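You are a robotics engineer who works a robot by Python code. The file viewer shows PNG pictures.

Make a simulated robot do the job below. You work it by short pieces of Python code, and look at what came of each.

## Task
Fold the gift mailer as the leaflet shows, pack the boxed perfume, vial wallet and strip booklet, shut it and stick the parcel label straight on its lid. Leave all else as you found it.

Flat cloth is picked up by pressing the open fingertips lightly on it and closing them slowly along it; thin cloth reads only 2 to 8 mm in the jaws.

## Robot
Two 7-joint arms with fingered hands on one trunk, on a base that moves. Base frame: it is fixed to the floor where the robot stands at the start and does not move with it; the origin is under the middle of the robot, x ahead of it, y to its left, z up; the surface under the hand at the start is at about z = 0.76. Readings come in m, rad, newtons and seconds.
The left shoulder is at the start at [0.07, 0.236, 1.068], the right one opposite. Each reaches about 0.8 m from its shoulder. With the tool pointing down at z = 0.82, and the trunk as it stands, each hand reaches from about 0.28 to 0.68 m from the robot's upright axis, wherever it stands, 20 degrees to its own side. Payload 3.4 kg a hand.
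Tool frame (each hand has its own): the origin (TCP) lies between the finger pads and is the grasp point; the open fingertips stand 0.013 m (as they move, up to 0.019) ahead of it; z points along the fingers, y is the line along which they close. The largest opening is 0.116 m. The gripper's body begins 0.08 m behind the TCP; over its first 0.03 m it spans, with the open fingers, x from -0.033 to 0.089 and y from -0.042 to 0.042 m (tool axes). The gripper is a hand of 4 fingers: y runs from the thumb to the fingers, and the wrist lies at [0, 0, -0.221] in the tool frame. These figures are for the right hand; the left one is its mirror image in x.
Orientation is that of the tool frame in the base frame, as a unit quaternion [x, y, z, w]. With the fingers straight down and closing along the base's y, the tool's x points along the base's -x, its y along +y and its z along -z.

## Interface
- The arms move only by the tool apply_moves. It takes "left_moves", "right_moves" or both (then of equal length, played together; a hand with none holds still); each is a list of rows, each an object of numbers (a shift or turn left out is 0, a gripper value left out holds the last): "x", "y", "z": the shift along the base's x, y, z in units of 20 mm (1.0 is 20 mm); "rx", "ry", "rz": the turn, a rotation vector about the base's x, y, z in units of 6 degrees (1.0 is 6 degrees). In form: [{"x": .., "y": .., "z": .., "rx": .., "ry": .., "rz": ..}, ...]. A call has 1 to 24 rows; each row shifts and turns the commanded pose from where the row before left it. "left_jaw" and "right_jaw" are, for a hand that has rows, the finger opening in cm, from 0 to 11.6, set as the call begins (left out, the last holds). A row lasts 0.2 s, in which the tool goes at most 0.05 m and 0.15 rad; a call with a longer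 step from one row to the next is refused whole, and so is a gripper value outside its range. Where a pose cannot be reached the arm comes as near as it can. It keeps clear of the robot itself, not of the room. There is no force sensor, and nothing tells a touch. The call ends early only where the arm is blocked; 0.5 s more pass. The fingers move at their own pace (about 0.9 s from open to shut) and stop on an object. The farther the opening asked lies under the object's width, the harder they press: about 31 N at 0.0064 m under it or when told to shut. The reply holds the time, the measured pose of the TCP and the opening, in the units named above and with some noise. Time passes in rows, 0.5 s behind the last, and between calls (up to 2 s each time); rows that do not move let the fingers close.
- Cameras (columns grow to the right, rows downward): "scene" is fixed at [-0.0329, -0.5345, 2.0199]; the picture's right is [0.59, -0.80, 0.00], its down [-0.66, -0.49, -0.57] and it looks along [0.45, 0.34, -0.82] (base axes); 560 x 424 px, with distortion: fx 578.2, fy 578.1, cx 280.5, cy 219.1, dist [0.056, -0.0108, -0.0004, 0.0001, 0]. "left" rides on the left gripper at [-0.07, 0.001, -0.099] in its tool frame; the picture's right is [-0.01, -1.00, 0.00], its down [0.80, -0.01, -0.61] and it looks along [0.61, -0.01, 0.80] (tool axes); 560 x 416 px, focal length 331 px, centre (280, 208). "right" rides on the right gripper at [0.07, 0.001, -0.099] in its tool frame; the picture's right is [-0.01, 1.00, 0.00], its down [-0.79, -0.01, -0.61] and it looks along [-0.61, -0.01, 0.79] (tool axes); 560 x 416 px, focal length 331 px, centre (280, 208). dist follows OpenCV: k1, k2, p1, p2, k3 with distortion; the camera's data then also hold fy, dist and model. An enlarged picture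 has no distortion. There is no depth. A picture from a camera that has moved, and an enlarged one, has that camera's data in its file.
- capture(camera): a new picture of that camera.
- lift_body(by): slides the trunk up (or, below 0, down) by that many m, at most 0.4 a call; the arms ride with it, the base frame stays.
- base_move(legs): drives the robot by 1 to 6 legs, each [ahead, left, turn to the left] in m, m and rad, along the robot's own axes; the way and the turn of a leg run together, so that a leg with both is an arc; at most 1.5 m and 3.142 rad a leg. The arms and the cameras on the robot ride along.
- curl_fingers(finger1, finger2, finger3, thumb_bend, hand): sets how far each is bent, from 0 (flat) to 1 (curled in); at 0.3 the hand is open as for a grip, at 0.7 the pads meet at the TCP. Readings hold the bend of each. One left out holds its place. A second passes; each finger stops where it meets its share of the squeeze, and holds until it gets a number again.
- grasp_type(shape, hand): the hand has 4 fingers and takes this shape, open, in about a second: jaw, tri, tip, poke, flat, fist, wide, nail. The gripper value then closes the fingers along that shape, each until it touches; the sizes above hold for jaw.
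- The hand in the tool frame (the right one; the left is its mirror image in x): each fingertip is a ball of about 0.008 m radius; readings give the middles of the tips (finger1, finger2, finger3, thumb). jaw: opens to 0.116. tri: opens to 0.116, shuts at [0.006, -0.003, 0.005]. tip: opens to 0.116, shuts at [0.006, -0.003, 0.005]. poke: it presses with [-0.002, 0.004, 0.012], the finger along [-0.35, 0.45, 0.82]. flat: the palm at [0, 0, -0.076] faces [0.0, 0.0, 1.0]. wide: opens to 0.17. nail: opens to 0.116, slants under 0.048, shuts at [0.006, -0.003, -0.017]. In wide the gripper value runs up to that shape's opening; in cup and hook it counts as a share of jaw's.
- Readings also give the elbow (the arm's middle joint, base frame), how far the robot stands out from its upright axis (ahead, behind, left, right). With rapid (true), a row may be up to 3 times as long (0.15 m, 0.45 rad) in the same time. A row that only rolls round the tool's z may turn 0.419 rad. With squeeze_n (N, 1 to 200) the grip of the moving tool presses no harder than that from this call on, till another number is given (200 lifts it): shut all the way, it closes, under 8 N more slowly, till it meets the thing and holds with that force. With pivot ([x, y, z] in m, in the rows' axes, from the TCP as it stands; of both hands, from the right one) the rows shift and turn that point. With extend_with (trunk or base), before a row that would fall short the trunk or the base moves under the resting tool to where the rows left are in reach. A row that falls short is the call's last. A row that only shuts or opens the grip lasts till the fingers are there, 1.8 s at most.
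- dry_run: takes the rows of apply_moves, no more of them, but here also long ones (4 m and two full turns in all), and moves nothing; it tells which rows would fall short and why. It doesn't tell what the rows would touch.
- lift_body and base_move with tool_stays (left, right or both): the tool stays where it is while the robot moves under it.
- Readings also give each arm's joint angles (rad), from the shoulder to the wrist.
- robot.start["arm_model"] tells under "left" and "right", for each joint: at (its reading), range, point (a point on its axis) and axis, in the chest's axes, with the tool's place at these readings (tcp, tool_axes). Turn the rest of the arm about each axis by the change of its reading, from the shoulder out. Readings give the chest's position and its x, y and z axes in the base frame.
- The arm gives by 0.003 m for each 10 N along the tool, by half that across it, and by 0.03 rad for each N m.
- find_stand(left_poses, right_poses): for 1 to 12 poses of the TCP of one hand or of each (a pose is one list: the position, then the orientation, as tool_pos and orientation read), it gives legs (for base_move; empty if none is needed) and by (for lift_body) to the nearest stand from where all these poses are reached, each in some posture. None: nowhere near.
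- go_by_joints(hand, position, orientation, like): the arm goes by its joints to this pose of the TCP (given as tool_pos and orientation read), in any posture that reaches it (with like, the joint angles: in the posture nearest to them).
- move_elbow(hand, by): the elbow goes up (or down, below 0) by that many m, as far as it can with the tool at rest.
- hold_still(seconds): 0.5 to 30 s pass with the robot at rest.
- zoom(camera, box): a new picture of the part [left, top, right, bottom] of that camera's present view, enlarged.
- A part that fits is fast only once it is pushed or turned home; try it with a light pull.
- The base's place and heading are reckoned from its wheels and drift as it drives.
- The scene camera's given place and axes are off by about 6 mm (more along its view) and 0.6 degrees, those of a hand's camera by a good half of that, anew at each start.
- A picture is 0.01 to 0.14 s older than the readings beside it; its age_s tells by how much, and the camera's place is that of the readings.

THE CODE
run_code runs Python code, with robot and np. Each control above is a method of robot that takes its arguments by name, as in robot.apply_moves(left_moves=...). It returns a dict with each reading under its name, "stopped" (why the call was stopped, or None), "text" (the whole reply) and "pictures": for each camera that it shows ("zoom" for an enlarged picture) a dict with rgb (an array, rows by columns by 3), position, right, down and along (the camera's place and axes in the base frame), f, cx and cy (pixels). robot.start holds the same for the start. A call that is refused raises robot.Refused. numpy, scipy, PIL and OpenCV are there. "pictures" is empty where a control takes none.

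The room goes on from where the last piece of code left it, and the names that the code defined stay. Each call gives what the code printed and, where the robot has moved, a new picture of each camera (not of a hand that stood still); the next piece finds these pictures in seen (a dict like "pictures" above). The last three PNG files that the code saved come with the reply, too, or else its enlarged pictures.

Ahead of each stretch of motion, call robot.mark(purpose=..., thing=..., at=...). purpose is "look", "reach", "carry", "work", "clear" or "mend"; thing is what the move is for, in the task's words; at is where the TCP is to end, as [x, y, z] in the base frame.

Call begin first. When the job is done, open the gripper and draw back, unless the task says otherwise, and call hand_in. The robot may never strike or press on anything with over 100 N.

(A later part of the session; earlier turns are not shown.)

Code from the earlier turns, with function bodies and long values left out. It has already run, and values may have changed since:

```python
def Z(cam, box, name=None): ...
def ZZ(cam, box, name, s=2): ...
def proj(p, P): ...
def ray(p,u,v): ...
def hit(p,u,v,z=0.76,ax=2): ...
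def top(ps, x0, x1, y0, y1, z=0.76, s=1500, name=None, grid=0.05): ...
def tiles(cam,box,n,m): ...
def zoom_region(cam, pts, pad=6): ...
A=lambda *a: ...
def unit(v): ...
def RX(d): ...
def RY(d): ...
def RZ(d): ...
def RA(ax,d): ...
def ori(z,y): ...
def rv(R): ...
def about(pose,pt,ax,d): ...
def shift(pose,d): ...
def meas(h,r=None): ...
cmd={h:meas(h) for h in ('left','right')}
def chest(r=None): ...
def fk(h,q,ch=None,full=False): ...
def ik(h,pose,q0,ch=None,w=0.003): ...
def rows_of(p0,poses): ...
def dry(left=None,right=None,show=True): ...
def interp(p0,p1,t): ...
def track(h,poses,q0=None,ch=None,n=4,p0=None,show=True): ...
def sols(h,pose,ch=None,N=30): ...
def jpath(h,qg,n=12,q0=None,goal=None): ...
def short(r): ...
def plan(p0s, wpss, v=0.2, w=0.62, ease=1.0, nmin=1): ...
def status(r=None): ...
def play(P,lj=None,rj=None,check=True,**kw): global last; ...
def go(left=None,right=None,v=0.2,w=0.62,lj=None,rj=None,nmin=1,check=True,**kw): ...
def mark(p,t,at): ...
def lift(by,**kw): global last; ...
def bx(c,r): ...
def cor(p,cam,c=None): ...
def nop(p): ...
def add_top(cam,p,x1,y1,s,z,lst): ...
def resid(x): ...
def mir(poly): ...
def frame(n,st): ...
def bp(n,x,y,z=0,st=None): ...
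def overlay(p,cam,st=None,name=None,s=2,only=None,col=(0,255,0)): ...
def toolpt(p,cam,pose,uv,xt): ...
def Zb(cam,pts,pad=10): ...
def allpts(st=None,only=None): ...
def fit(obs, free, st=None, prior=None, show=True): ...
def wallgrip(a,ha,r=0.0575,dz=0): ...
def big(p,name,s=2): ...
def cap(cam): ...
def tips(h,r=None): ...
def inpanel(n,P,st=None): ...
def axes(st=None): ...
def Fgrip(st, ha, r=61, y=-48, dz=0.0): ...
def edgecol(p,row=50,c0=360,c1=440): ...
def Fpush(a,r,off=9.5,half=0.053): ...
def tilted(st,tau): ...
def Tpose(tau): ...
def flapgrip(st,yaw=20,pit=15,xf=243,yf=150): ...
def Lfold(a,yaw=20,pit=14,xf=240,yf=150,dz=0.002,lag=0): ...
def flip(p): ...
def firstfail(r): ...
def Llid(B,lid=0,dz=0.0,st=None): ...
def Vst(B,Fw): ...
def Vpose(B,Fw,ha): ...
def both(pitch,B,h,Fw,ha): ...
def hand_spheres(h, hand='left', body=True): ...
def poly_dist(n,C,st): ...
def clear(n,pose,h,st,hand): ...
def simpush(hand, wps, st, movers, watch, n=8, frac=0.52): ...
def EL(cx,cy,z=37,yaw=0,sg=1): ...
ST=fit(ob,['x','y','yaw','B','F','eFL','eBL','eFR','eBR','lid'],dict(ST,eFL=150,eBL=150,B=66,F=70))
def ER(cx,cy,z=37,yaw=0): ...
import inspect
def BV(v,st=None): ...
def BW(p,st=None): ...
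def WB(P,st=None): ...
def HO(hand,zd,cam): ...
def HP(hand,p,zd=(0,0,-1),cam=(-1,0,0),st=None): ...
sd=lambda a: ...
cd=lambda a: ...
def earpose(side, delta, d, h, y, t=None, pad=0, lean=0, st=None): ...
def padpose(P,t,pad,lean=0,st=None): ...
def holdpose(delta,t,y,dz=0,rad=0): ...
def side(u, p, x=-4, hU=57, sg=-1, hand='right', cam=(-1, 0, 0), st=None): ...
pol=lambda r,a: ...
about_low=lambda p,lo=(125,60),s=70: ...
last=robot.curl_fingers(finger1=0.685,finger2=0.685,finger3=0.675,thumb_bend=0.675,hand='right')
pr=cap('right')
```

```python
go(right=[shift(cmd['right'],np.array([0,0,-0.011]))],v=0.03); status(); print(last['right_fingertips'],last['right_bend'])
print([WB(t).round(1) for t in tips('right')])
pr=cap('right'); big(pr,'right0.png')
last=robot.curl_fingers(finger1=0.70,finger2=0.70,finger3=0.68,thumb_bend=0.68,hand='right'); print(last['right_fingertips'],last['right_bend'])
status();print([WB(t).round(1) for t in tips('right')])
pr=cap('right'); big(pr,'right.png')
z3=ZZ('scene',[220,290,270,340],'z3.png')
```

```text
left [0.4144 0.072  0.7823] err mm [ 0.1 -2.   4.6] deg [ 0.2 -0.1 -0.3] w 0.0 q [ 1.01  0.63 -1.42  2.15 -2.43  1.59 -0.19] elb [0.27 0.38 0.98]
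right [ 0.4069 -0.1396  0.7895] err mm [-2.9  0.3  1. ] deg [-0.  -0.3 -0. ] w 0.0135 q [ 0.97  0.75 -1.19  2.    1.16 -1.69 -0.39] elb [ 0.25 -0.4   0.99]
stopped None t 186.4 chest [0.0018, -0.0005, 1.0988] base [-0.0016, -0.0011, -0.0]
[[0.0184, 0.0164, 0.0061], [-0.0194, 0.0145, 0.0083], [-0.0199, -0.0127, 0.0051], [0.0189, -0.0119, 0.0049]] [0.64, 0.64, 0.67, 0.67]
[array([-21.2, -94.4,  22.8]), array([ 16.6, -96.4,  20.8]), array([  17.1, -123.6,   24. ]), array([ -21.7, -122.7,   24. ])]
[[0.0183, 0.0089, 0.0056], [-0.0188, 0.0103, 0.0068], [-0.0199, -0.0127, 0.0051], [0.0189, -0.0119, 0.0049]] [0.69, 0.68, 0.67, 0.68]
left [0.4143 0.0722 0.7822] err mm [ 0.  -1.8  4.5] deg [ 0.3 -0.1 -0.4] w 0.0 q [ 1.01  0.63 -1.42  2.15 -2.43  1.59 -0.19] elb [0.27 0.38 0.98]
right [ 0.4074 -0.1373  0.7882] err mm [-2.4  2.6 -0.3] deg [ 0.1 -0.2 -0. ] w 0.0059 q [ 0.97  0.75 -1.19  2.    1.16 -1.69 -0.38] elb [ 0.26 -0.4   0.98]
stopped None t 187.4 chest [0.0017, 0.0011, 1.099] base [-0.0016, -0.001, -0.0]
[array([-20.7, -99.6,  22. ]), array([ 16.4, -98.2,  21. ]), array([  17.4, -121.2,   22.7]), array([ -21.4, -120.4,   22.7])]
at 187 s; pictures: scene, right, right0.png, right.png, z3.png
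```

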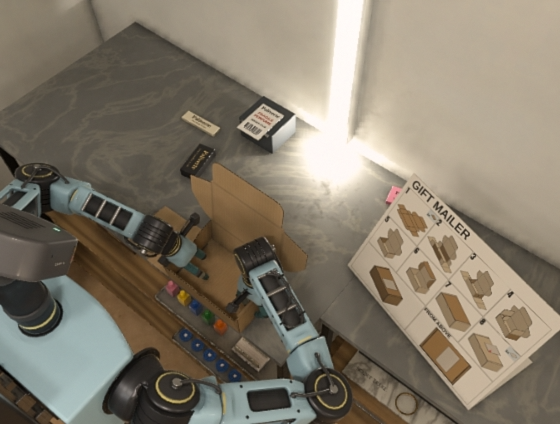

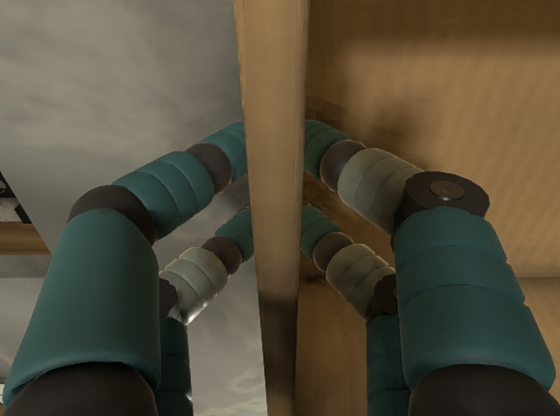

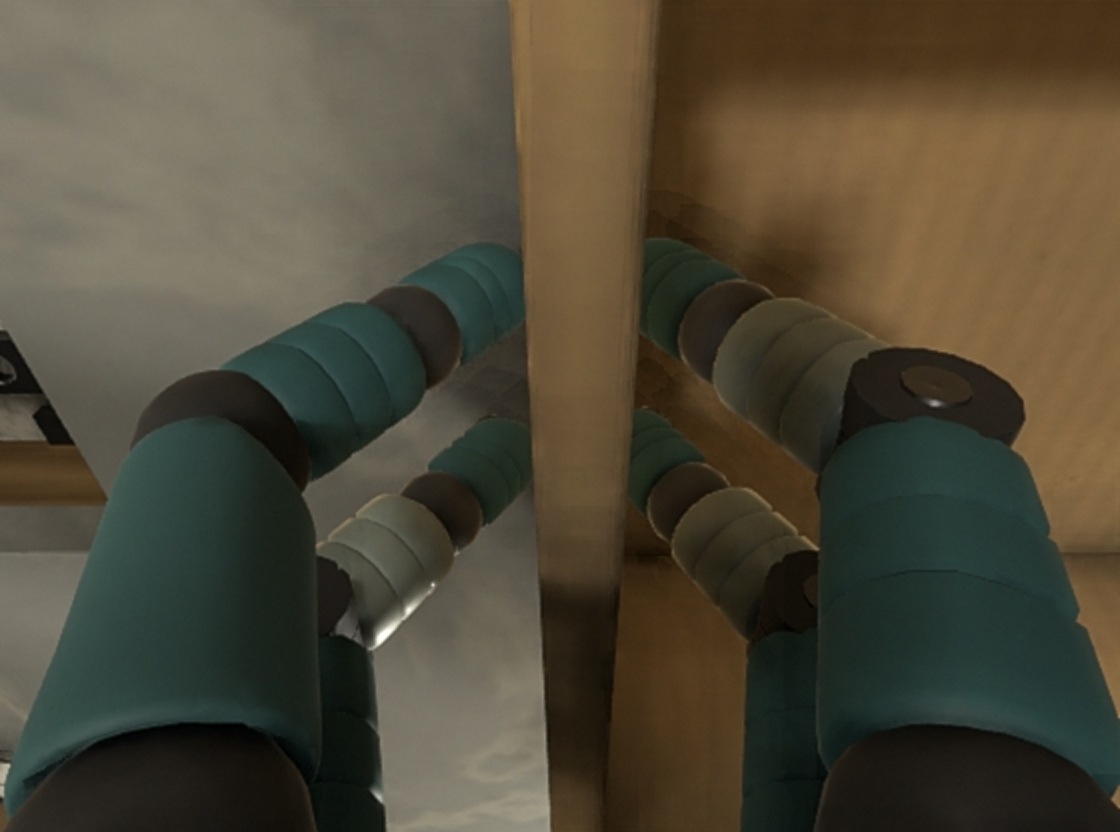

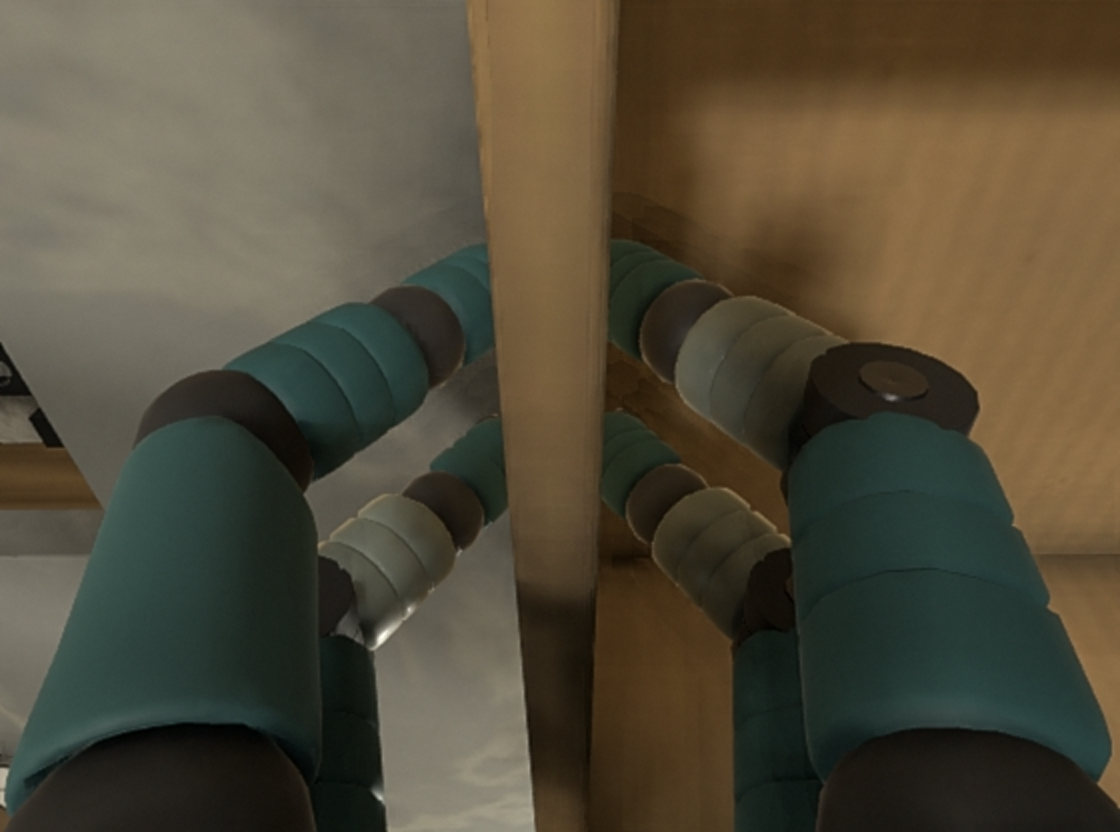

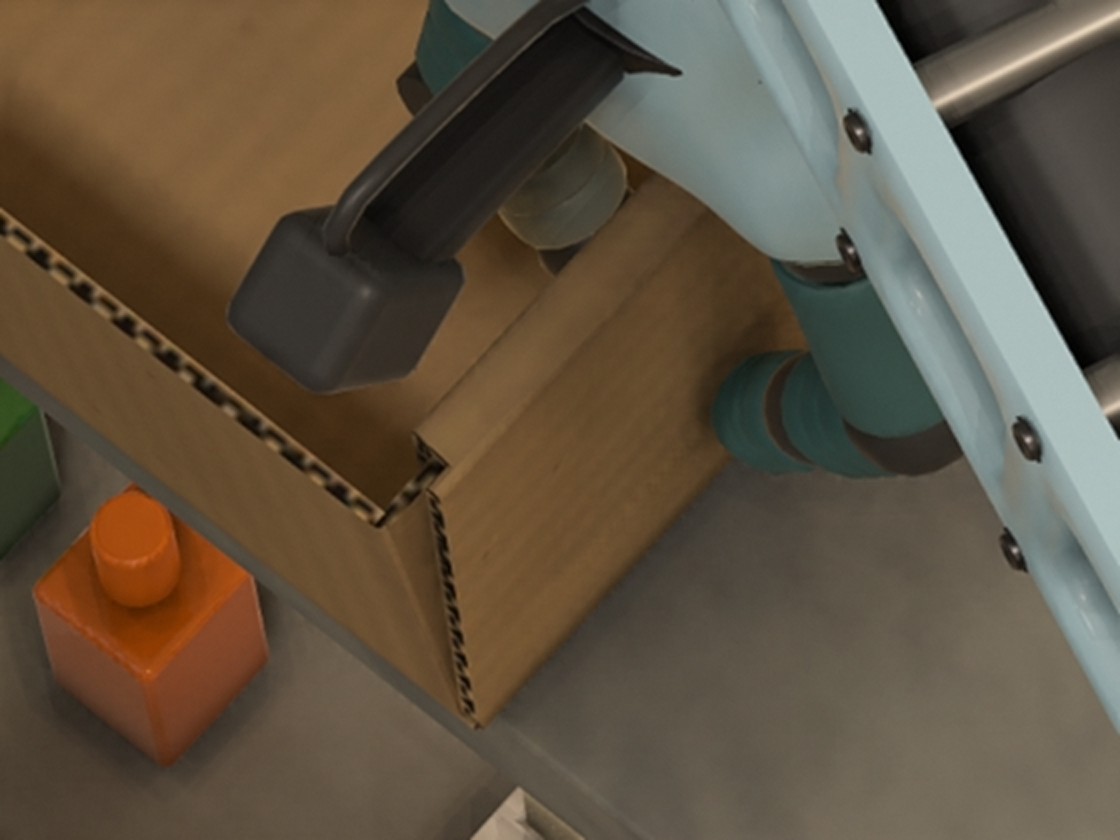

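```python
go(right=[shift(cmd['right'],BV(np.array([0,0.001,-0.007])))],v=0.025); status(); print(last['right_fingertips'],last['right_bend'])
print([WB(t).round(1) for t in tips('right')])
pr=cap('right'); big(pr,'right.png')
z3=ZZ('scene',[220,290,270,340],'z3.png')
```

```text
left [0.4143 0.072  0.7822] err mm [ 0.  -2.   4.5] deg [ 0.3 -0.2 -0.4] w 0.0 q [ 1.01  0.63 -1.42  2.15 -2.43  1.59 -0.19] elb [0.27 0.38 0.98]
right [ 0.4063 -0.1372  0.7843] err mm [-3.5  1.7  2.8] deg [-0.  -0.5  0.1] w 0.0059 q [ 0.98  0.75 -1.22  2.    1.15 -1.67 -0.38] elb [ 0.25 -0.4   0.99]
stopped None t 188.5 chest [0.0005, 0.0015, 1.0989] base [-0.0016, -0.0011, -0.0]
[[0.0188, 0.0094, 0.004], [-0.0194, 0.0096, 0.0067], [-0.0199, -0.0127, 0.0051], [0.0189, -0.0119, 0.0049]] [0.69, 0.69, 0.67, 0.68]
[array([-22.4, -99.1,  19.7]), array([ 15.9, -98.8,  17.3]), array([  16.4, -121.1,   18.9]), array([ -22.4, -120.4,   18.7])]
at 189 s; pictures: scene, right, right.png, z3.png
```

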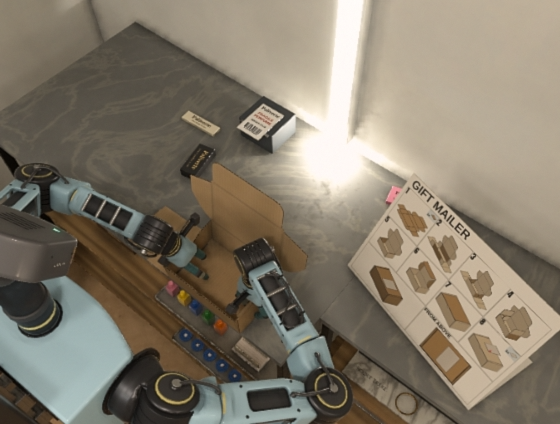

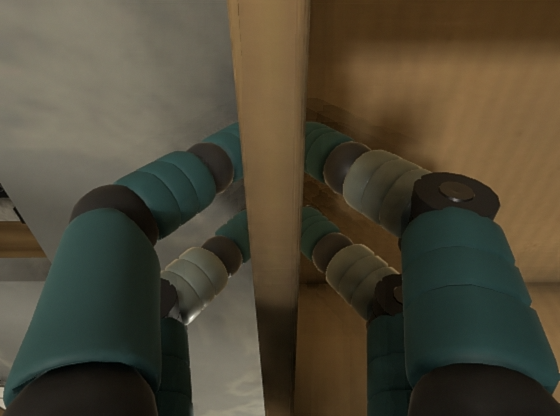

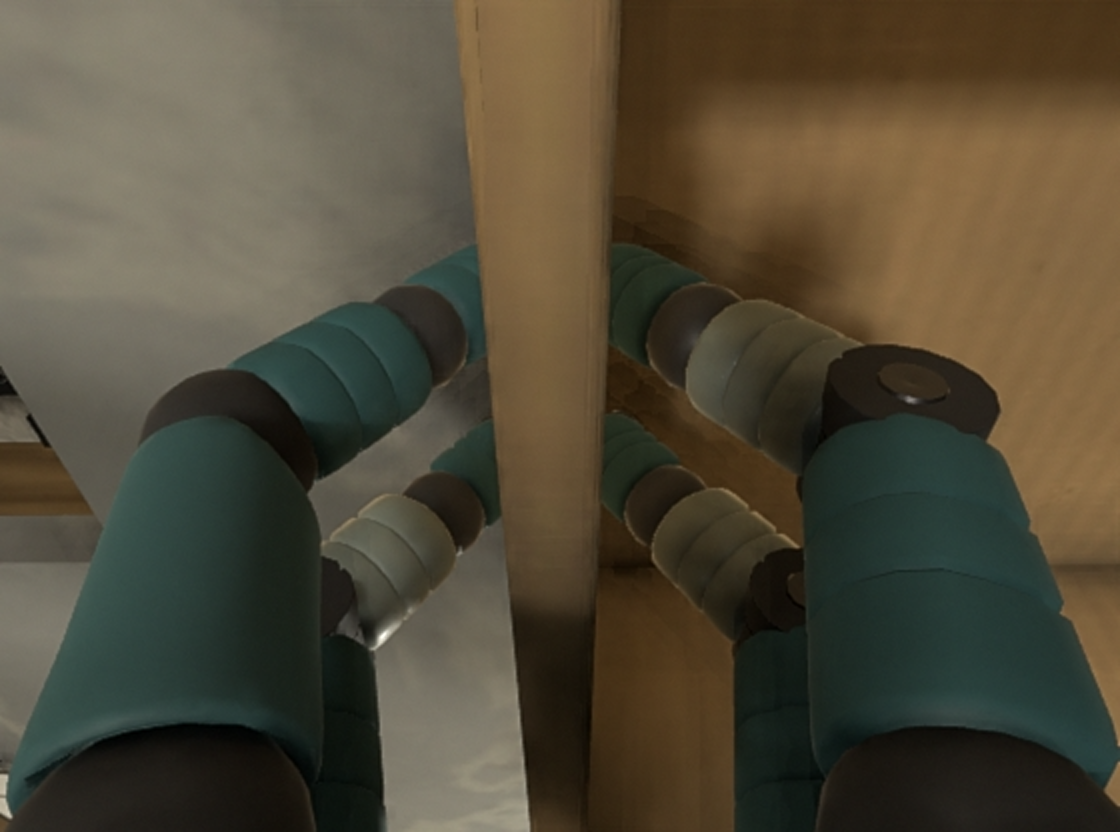

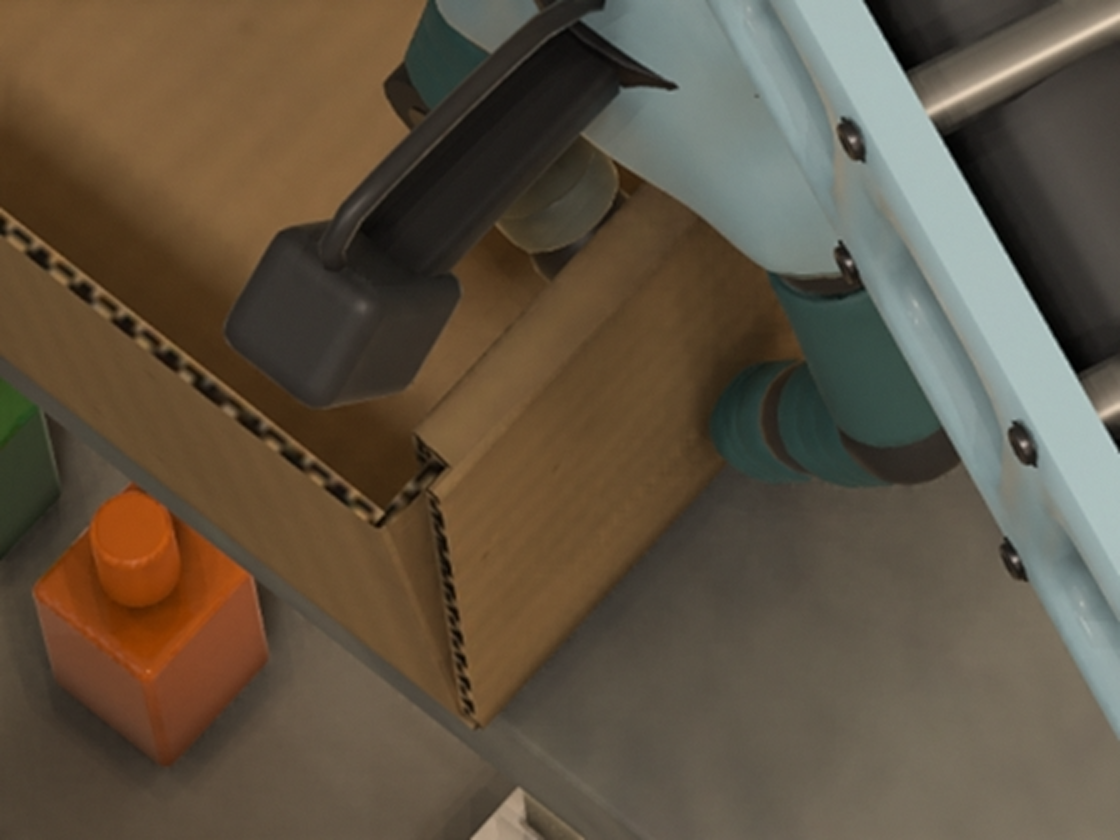

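```python
go(right=[shift(cmd['right'],BV(np.array([0,0.004,0.003])))],rj=4.0,nmin=3); status()
print([WB(t).round(1) for t in tips('right')])
pr=cap('right'); big(pr,'right.png')
z3=ZZ('scene',[220,290,270,340],'z3.png')
z1=ZZ('right',[240,0,380,105],'z1.png')
```

```text
left [0.4143 0.0717 0.7822] err mm [ 0.  -2.3  4.5] deg [ 0.3 -0.1 -0.4] w 0.0 q [ 1.01  0.63 -1.42  2.15 -2.43  1.59 -0.19] elb [0.27 0.38 0.98]
right [ 0.4089 -0.1342  0.7851] err mm [-1.1  0.7  0.6] deg [-0.1 -0.2 -0.1] w 0.0446 q [ 0.99  0.74 -1.22  1.99  1.15 -1.68 -0.37] elb [ 0.26 -0.4   0.99]
stopped None t 189.8 chest [0.0021, -0.0004, 1.0998] base [-0.0016, -0.0011, -0.0]
[array([-19.9, -69.5,  20.6]), array([ 17.5, -72.7,  21. ]), array([  18.4, -134.4,   20.5]), array([ -20.5, -134.8,   19.6])]
at 190 s; pictures: scene, right, right.png, z3.png, z1.png
```

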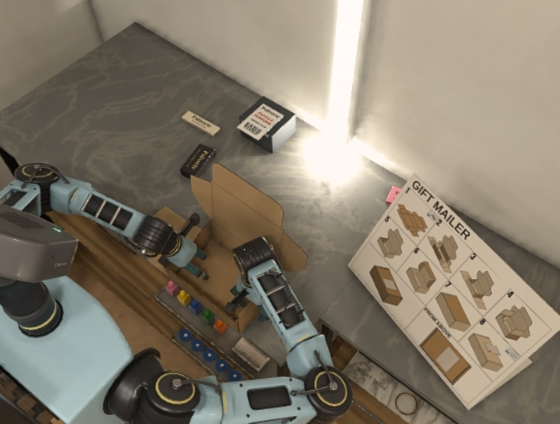

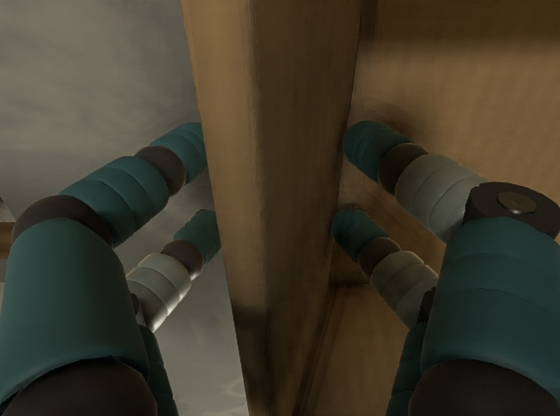

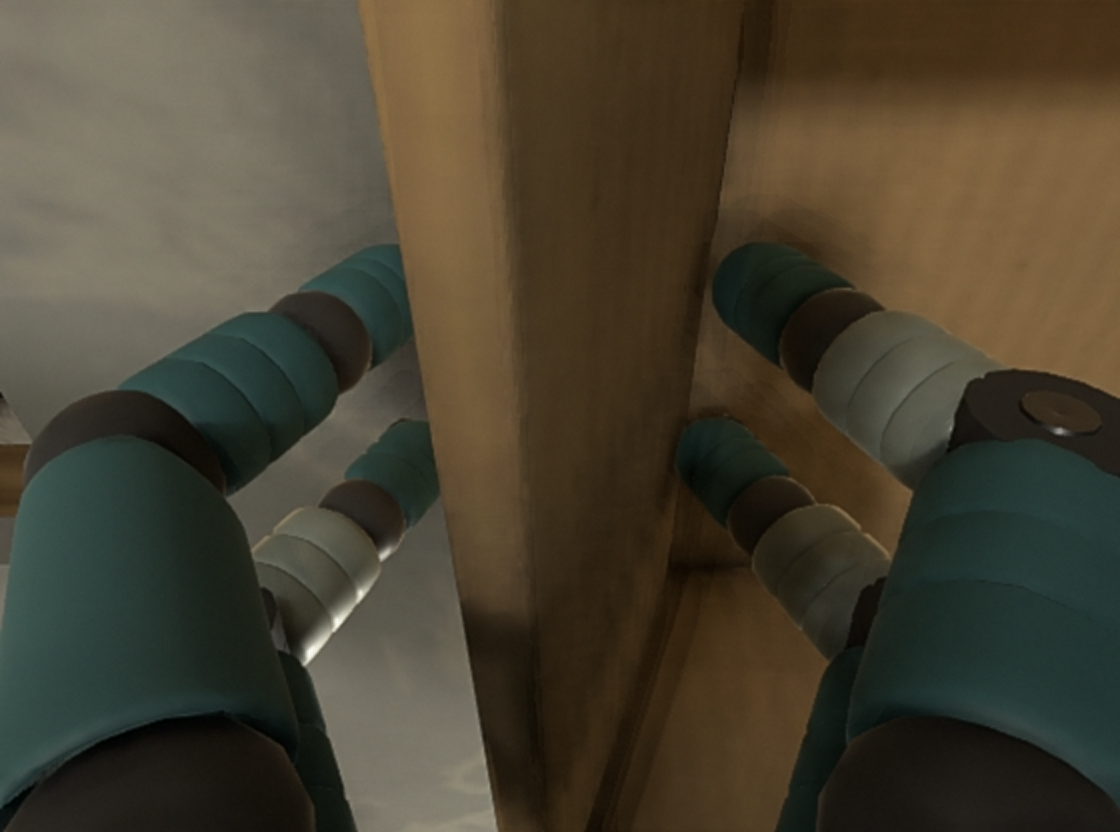

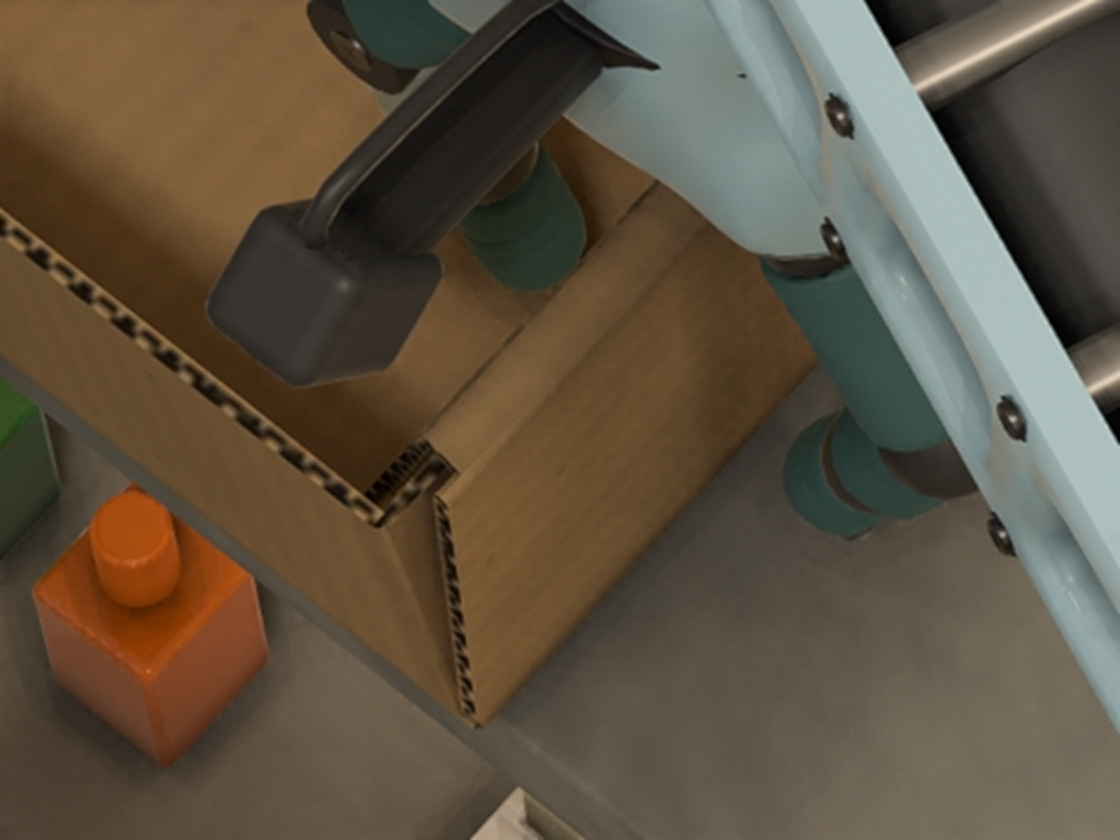

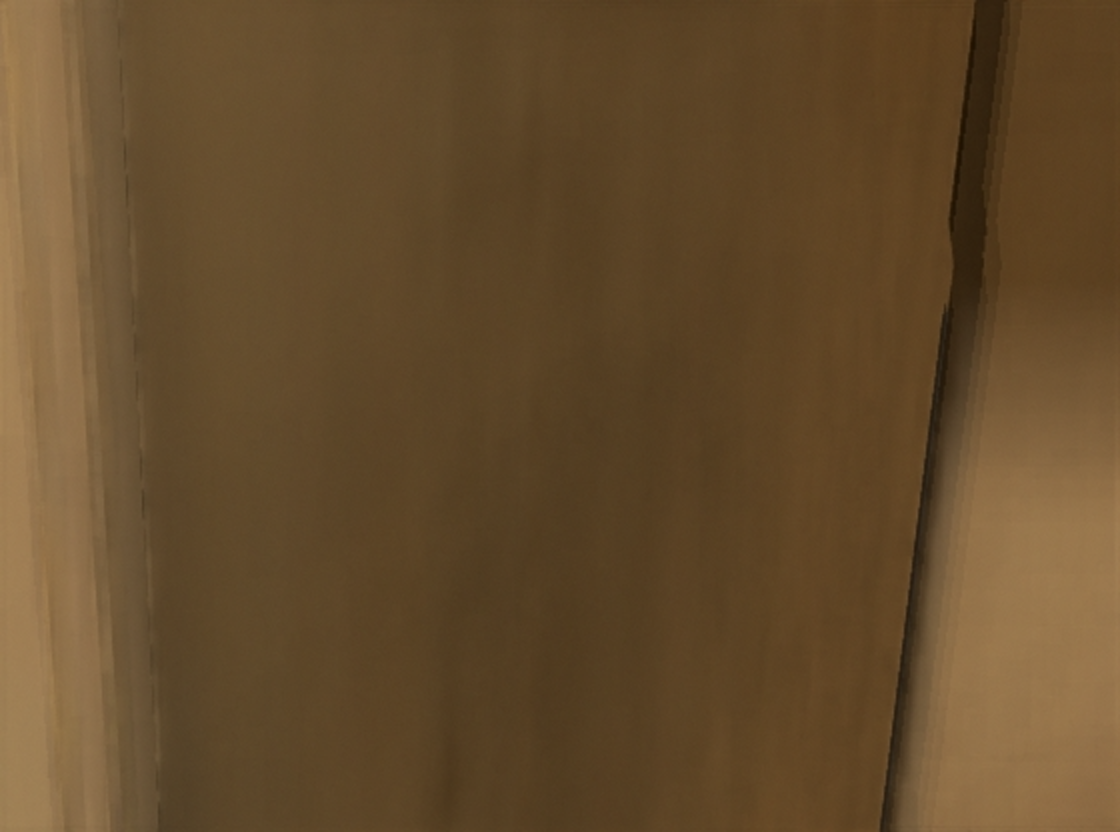

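```python
c3=cor(z3,'scene')
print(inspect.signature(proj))
P0=BW((-71.7,-113,80))
def pj(c,P): 
    return np.array(proj(c,np.array(P))).ravel()[:2]*2
J=np.array([pj(c3,P0+BV(np.array(e)*0.001))-pj(c3,P0) for e in np.eye(3)]).T
print(J, pj(c3,P0))
for name,a,b in [('pinched spine',(447,463),(415,432)),('open spine',(457,470),(428,440))]:
    print(name,np.linalg.solve(J[:,1:],np.array(b)-np.array(a)))
for name,a,b in [('pinched outer',(478,726),(432,493)),('open outer',(478,726),(441,500))]:
    print(name,np.linalg.solve(J[:,1:],np.array(b)-np.array(a)+J[:,0]))
z4=ZZ('scene',[232,308,256,326],'z4.png')
z5=ZZ('scene',[255,270,295,300],'z5.png')
st=dict(ST); st.update(y=ST['y']+0.002,oR=90,sR=80,iR=80,eFR=91,eBR=91,F=82)
overlay(pr,'right',st,'ov.png',only=['oR','sR','iR','base','B','F'])
```

```text
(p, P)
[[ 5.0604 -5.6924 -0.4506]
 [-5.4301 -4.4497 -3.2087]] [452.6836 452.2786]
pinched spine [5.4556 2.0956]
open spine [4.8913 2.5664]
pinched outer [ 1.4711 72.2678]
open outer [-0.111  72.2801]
at 190 s; pictures: z4.png, z5.png, ov.png
```

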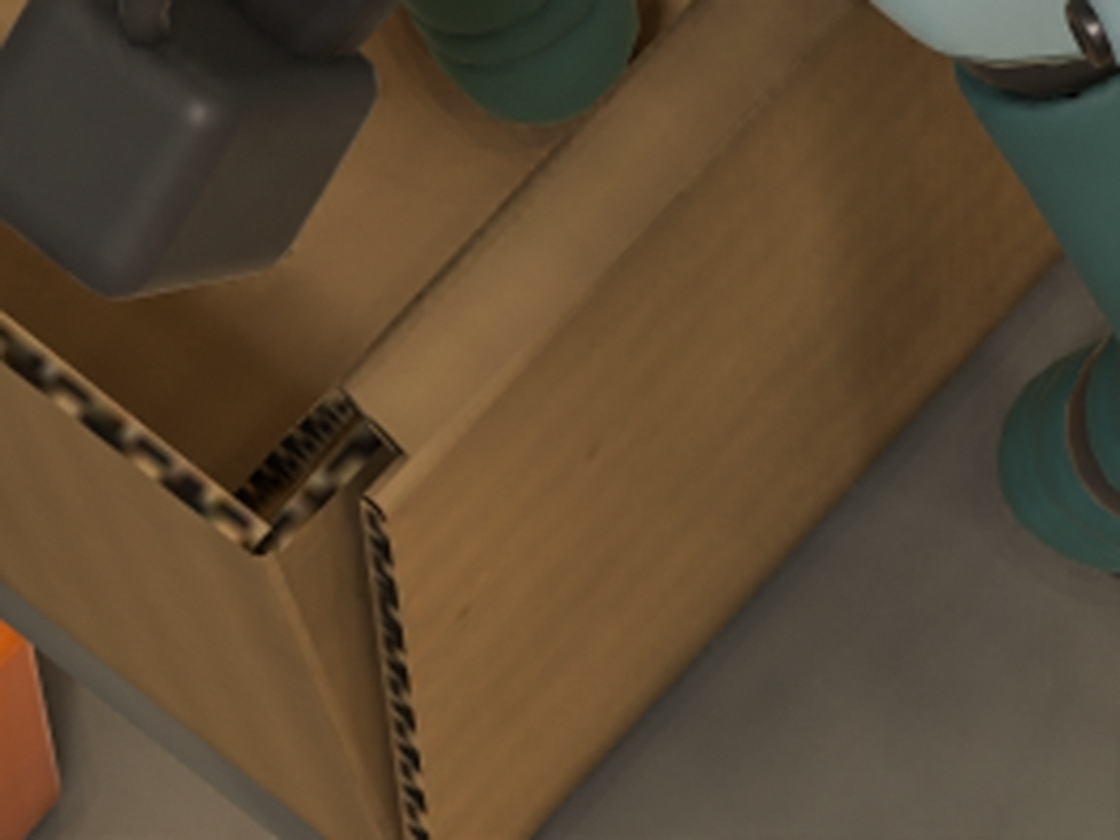

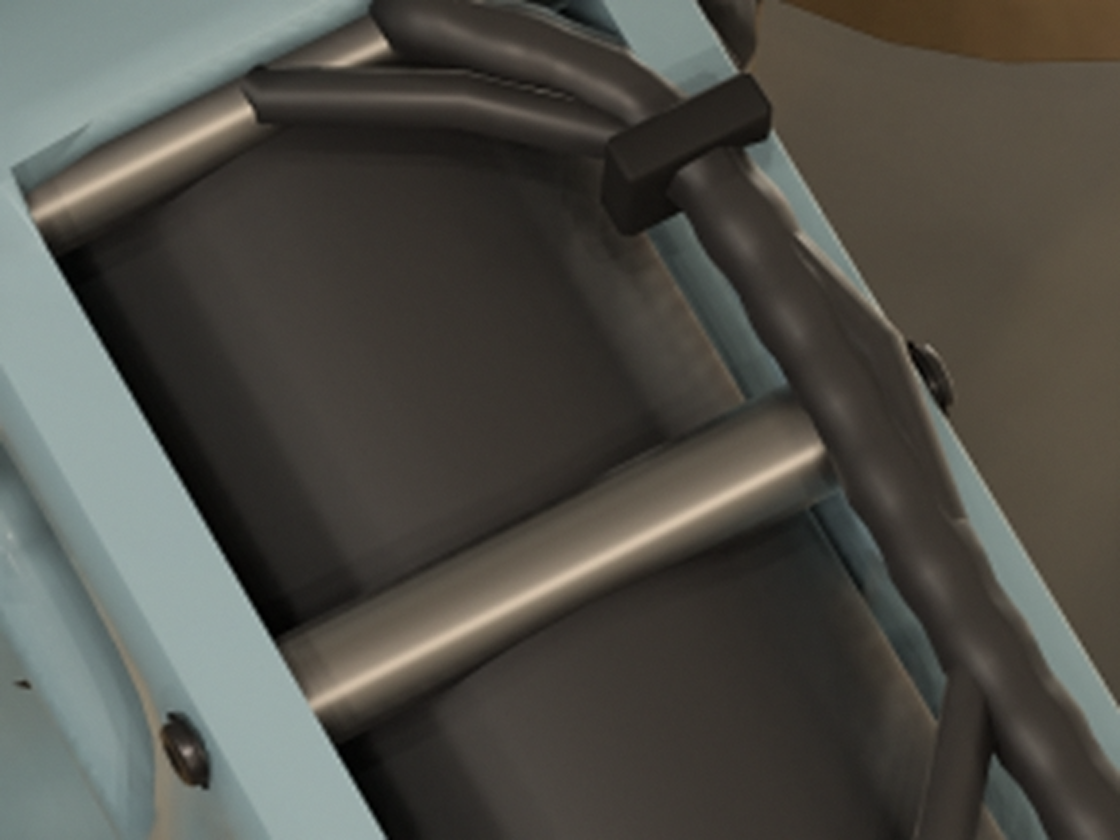

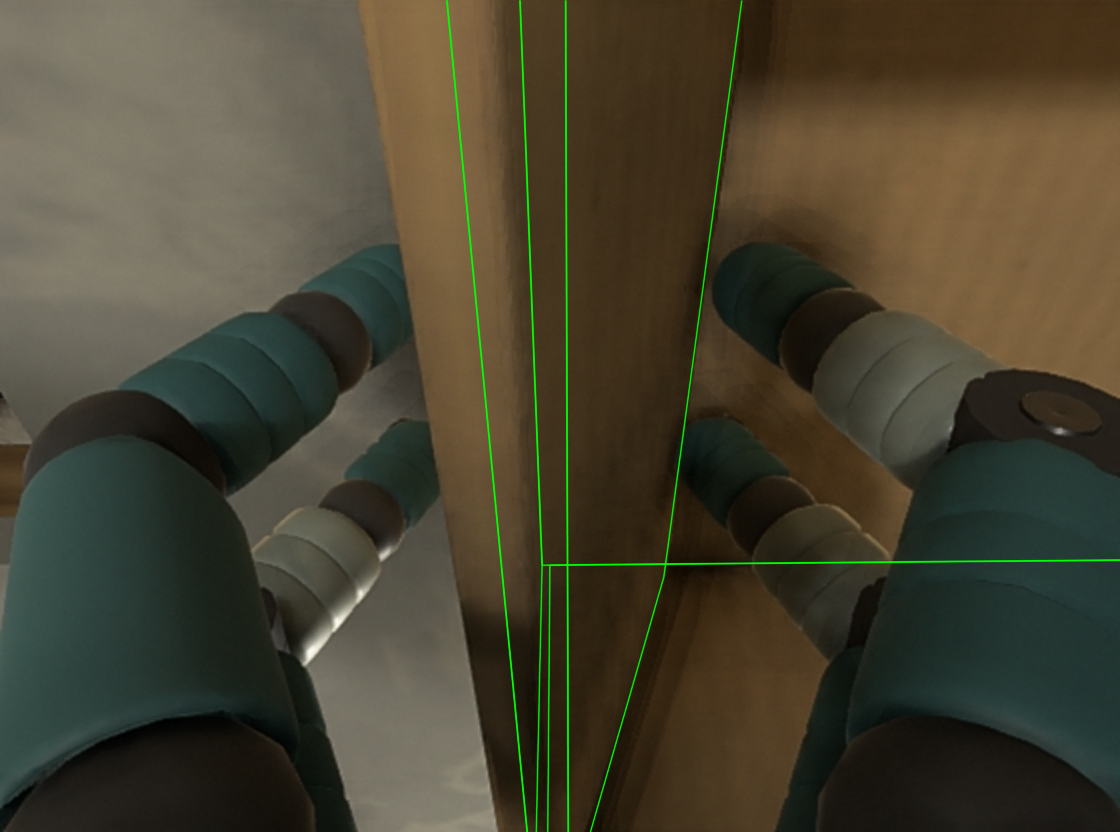

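```python
ST.update(y=-0.0272,oR=87,sR=65,iR=95,eFR=91,eBR=91,F=82)
def tiltR(t,x,y,z): return HP('right',(x,y,z),(sd(t),0,-cd(t)),(-cd(t),0,-sd(t)))
W=[tiltR(17,4,-110,34),tiltR(35,9,-112.3,39)]
mark('work','gift mailer right side wall, press the spine down',tiltR(35,9,-112.3,30)[0])
go(right=W,v=0.08,w=0.6); status()
z3=ZZ('scene',[210,285,280,345],'z3.png')
go(right=[tiltR(35,9,-112.3,31)],v=0.025); status()
print([WB(t).round(1) for t in tips('right')])
pr=cap('right'); big(pr,'right.png')
z4=ZZ('scene',[210,285,280,345],'z4.png')
```

```text
left [0.4143 0.0717 0.7822] err mm [ 0.  -2.3  4.5] deg [ 0.3 -0.1 -0.4] w 0.0 q [ 1.01  0.63 -1.42  2.15 -2.43  1.59 -0.19] elb [0.27 0.38 0.98]
right [ 0.4171 -0.1391  0.7988] err mm [-1.6  0.7 -0.7] deg [ 0.1 -0.3  0.1] w 0.0404 q [ 0.89  0.89 -1.39  2.38  0.4  -1.56 -0.1 ] elb [ 0.22 -0.43  0.98]
stopped None t 192.4 chest [0.0017, -0.0004, 1.0998] base [-0.0016, -0.0011, -0.0]
left [0.4142 0.0717 0.7822] err mm [-0.1 -2.3  4.5] deg [ 0.3 -0.1 -0.4] w 0.0 q [ 1.01  0.63 -1.42  2.15 -2.43  1.59 -0.19] elb [0.27 0.38 0.98]
right [ 0.4159 -0.1389  0.7921] err mm [-2.8  0.9  0.6] deg [ 0.1 -0.3  0.1] w 0.0406 q [ 0.87  0.89 -1.4   2.37  0.38 -1.54 -0.09] elb [ 0.22 -0.43  0.98]
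stopped None t 193.3 chest [0.0018, -0.0004, 1.0998] base [-0.0016, -0.0011, -0.0]
[array([ -7.2, -84.2,  17.3]), array([ 23.4, -83.1,  39.4]), array([  24.8, -140.1,   38.3]), array([  -6.6, -139.9,   17.3])]
at 193 s; pictures: scene, right, z3.png, right.png, z4.png
```

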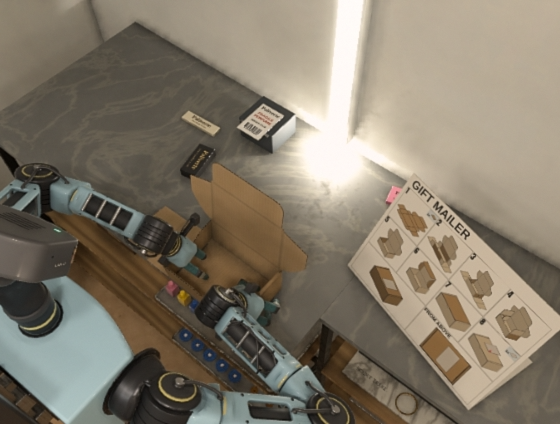

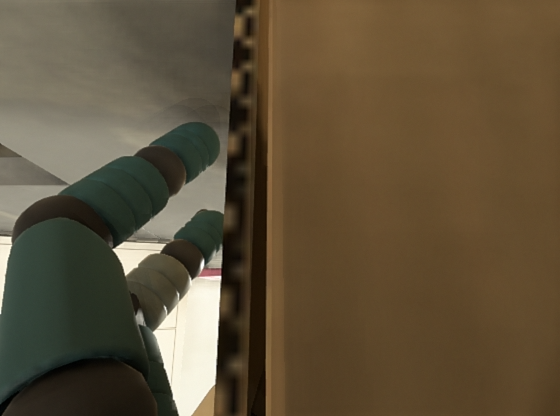

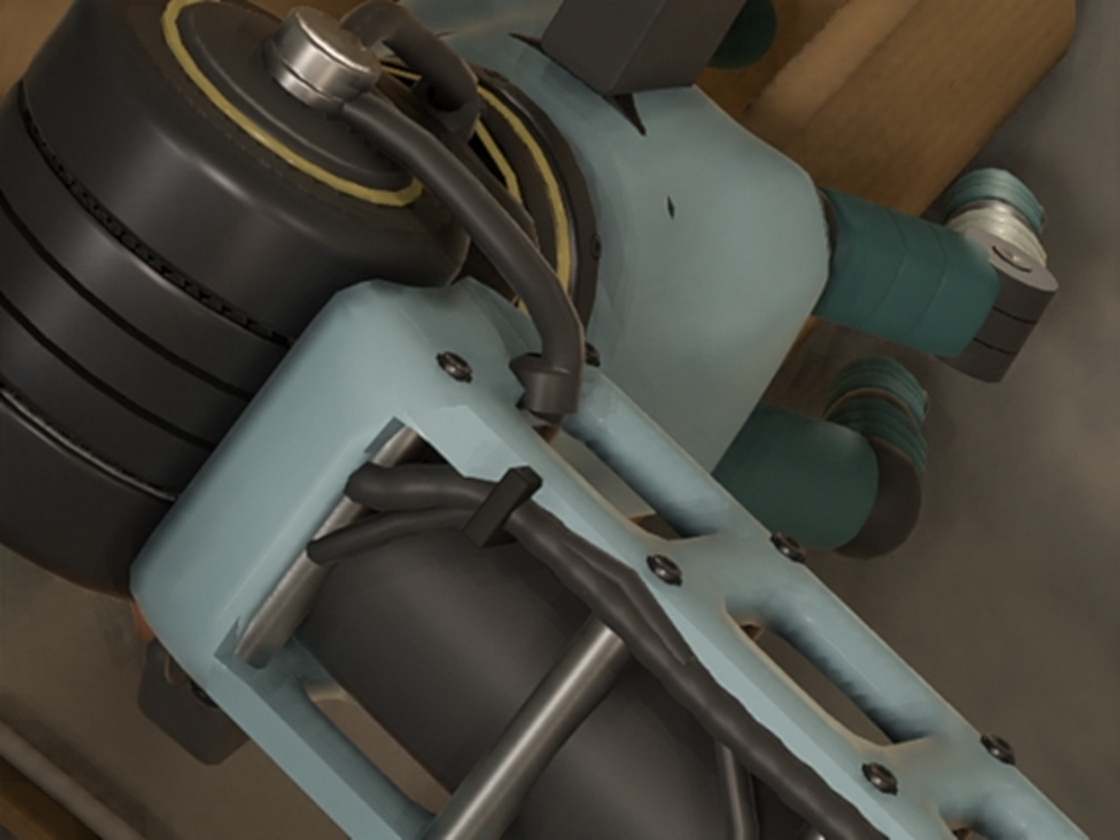

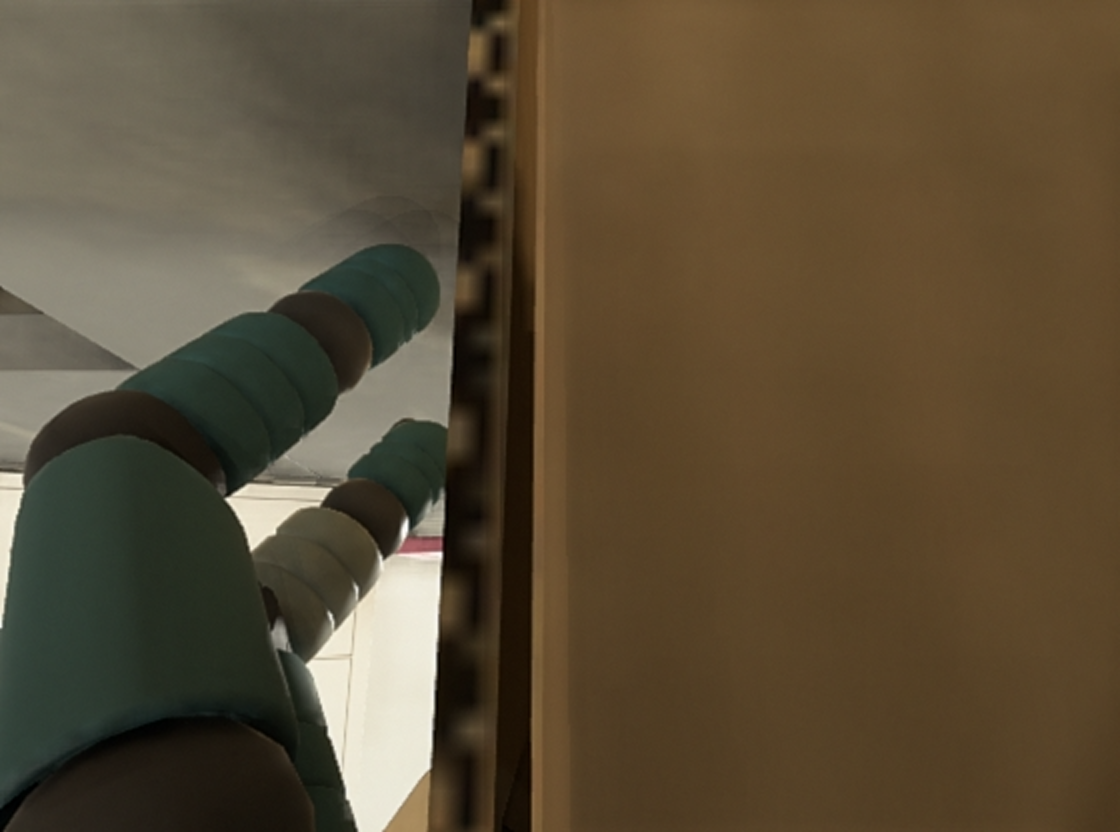

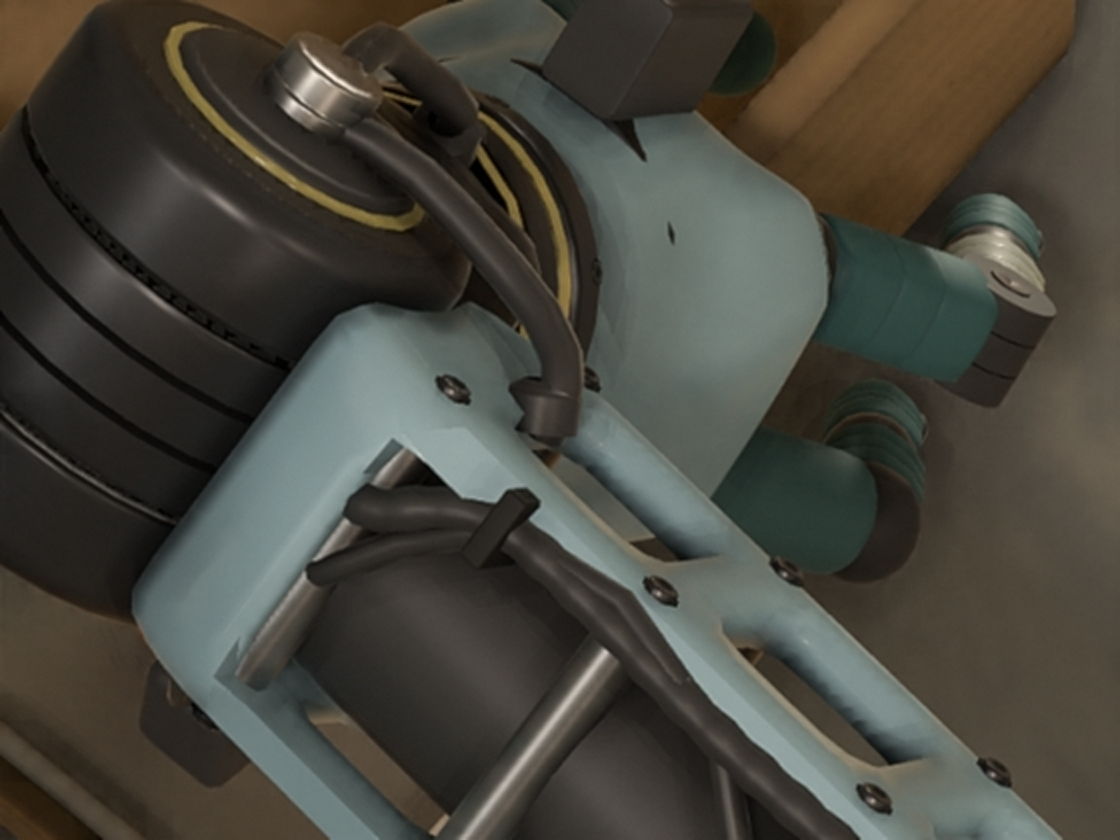

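```python
go(right=[tiltR(36.5,11,-112.3,26)],v=0.025); status()
print([WB(t).round(1) for t in tips('right')])
pr=cap('right'); big(pr,'right.png')
z4=ZZ('scene',[170,190,330,350],'z4.png')
```

```text
left [0.4142 0.0717 0.7822] err mm [-0.1 -2.3  4.5] deg [ 0.3 -0.1 -0.4] w 0.0 q [ 1.01  0.63 -1.42  2.15 -2.43  1.59 -0.19] elb [0.27 0.38 0.98]
right [ 0.4179 -0.1374  0.7889] err mm [-2.8  2.5  2.4] deg [0.2 0.5 0.1] w 0.0402 q [ 0.87  0.89 -1.41  2.36  0.36 -1.53 -0.09] elb [ 0.22 -0.43  0.98]
stopped None t 194.4 chest [-0.0005, 0.0011, 1.1007] base [-0.0016, -0.0011, -0.0]
[array([ -4.3, -81.3,  13.2]), array([ 25.3, -81.5,  36.4]), array([  26.7, -138.5,   35.3]), array([  -4.4, -138.3,   13.8])]
at 194 s; pictures: scene, right.png, z4.png
```

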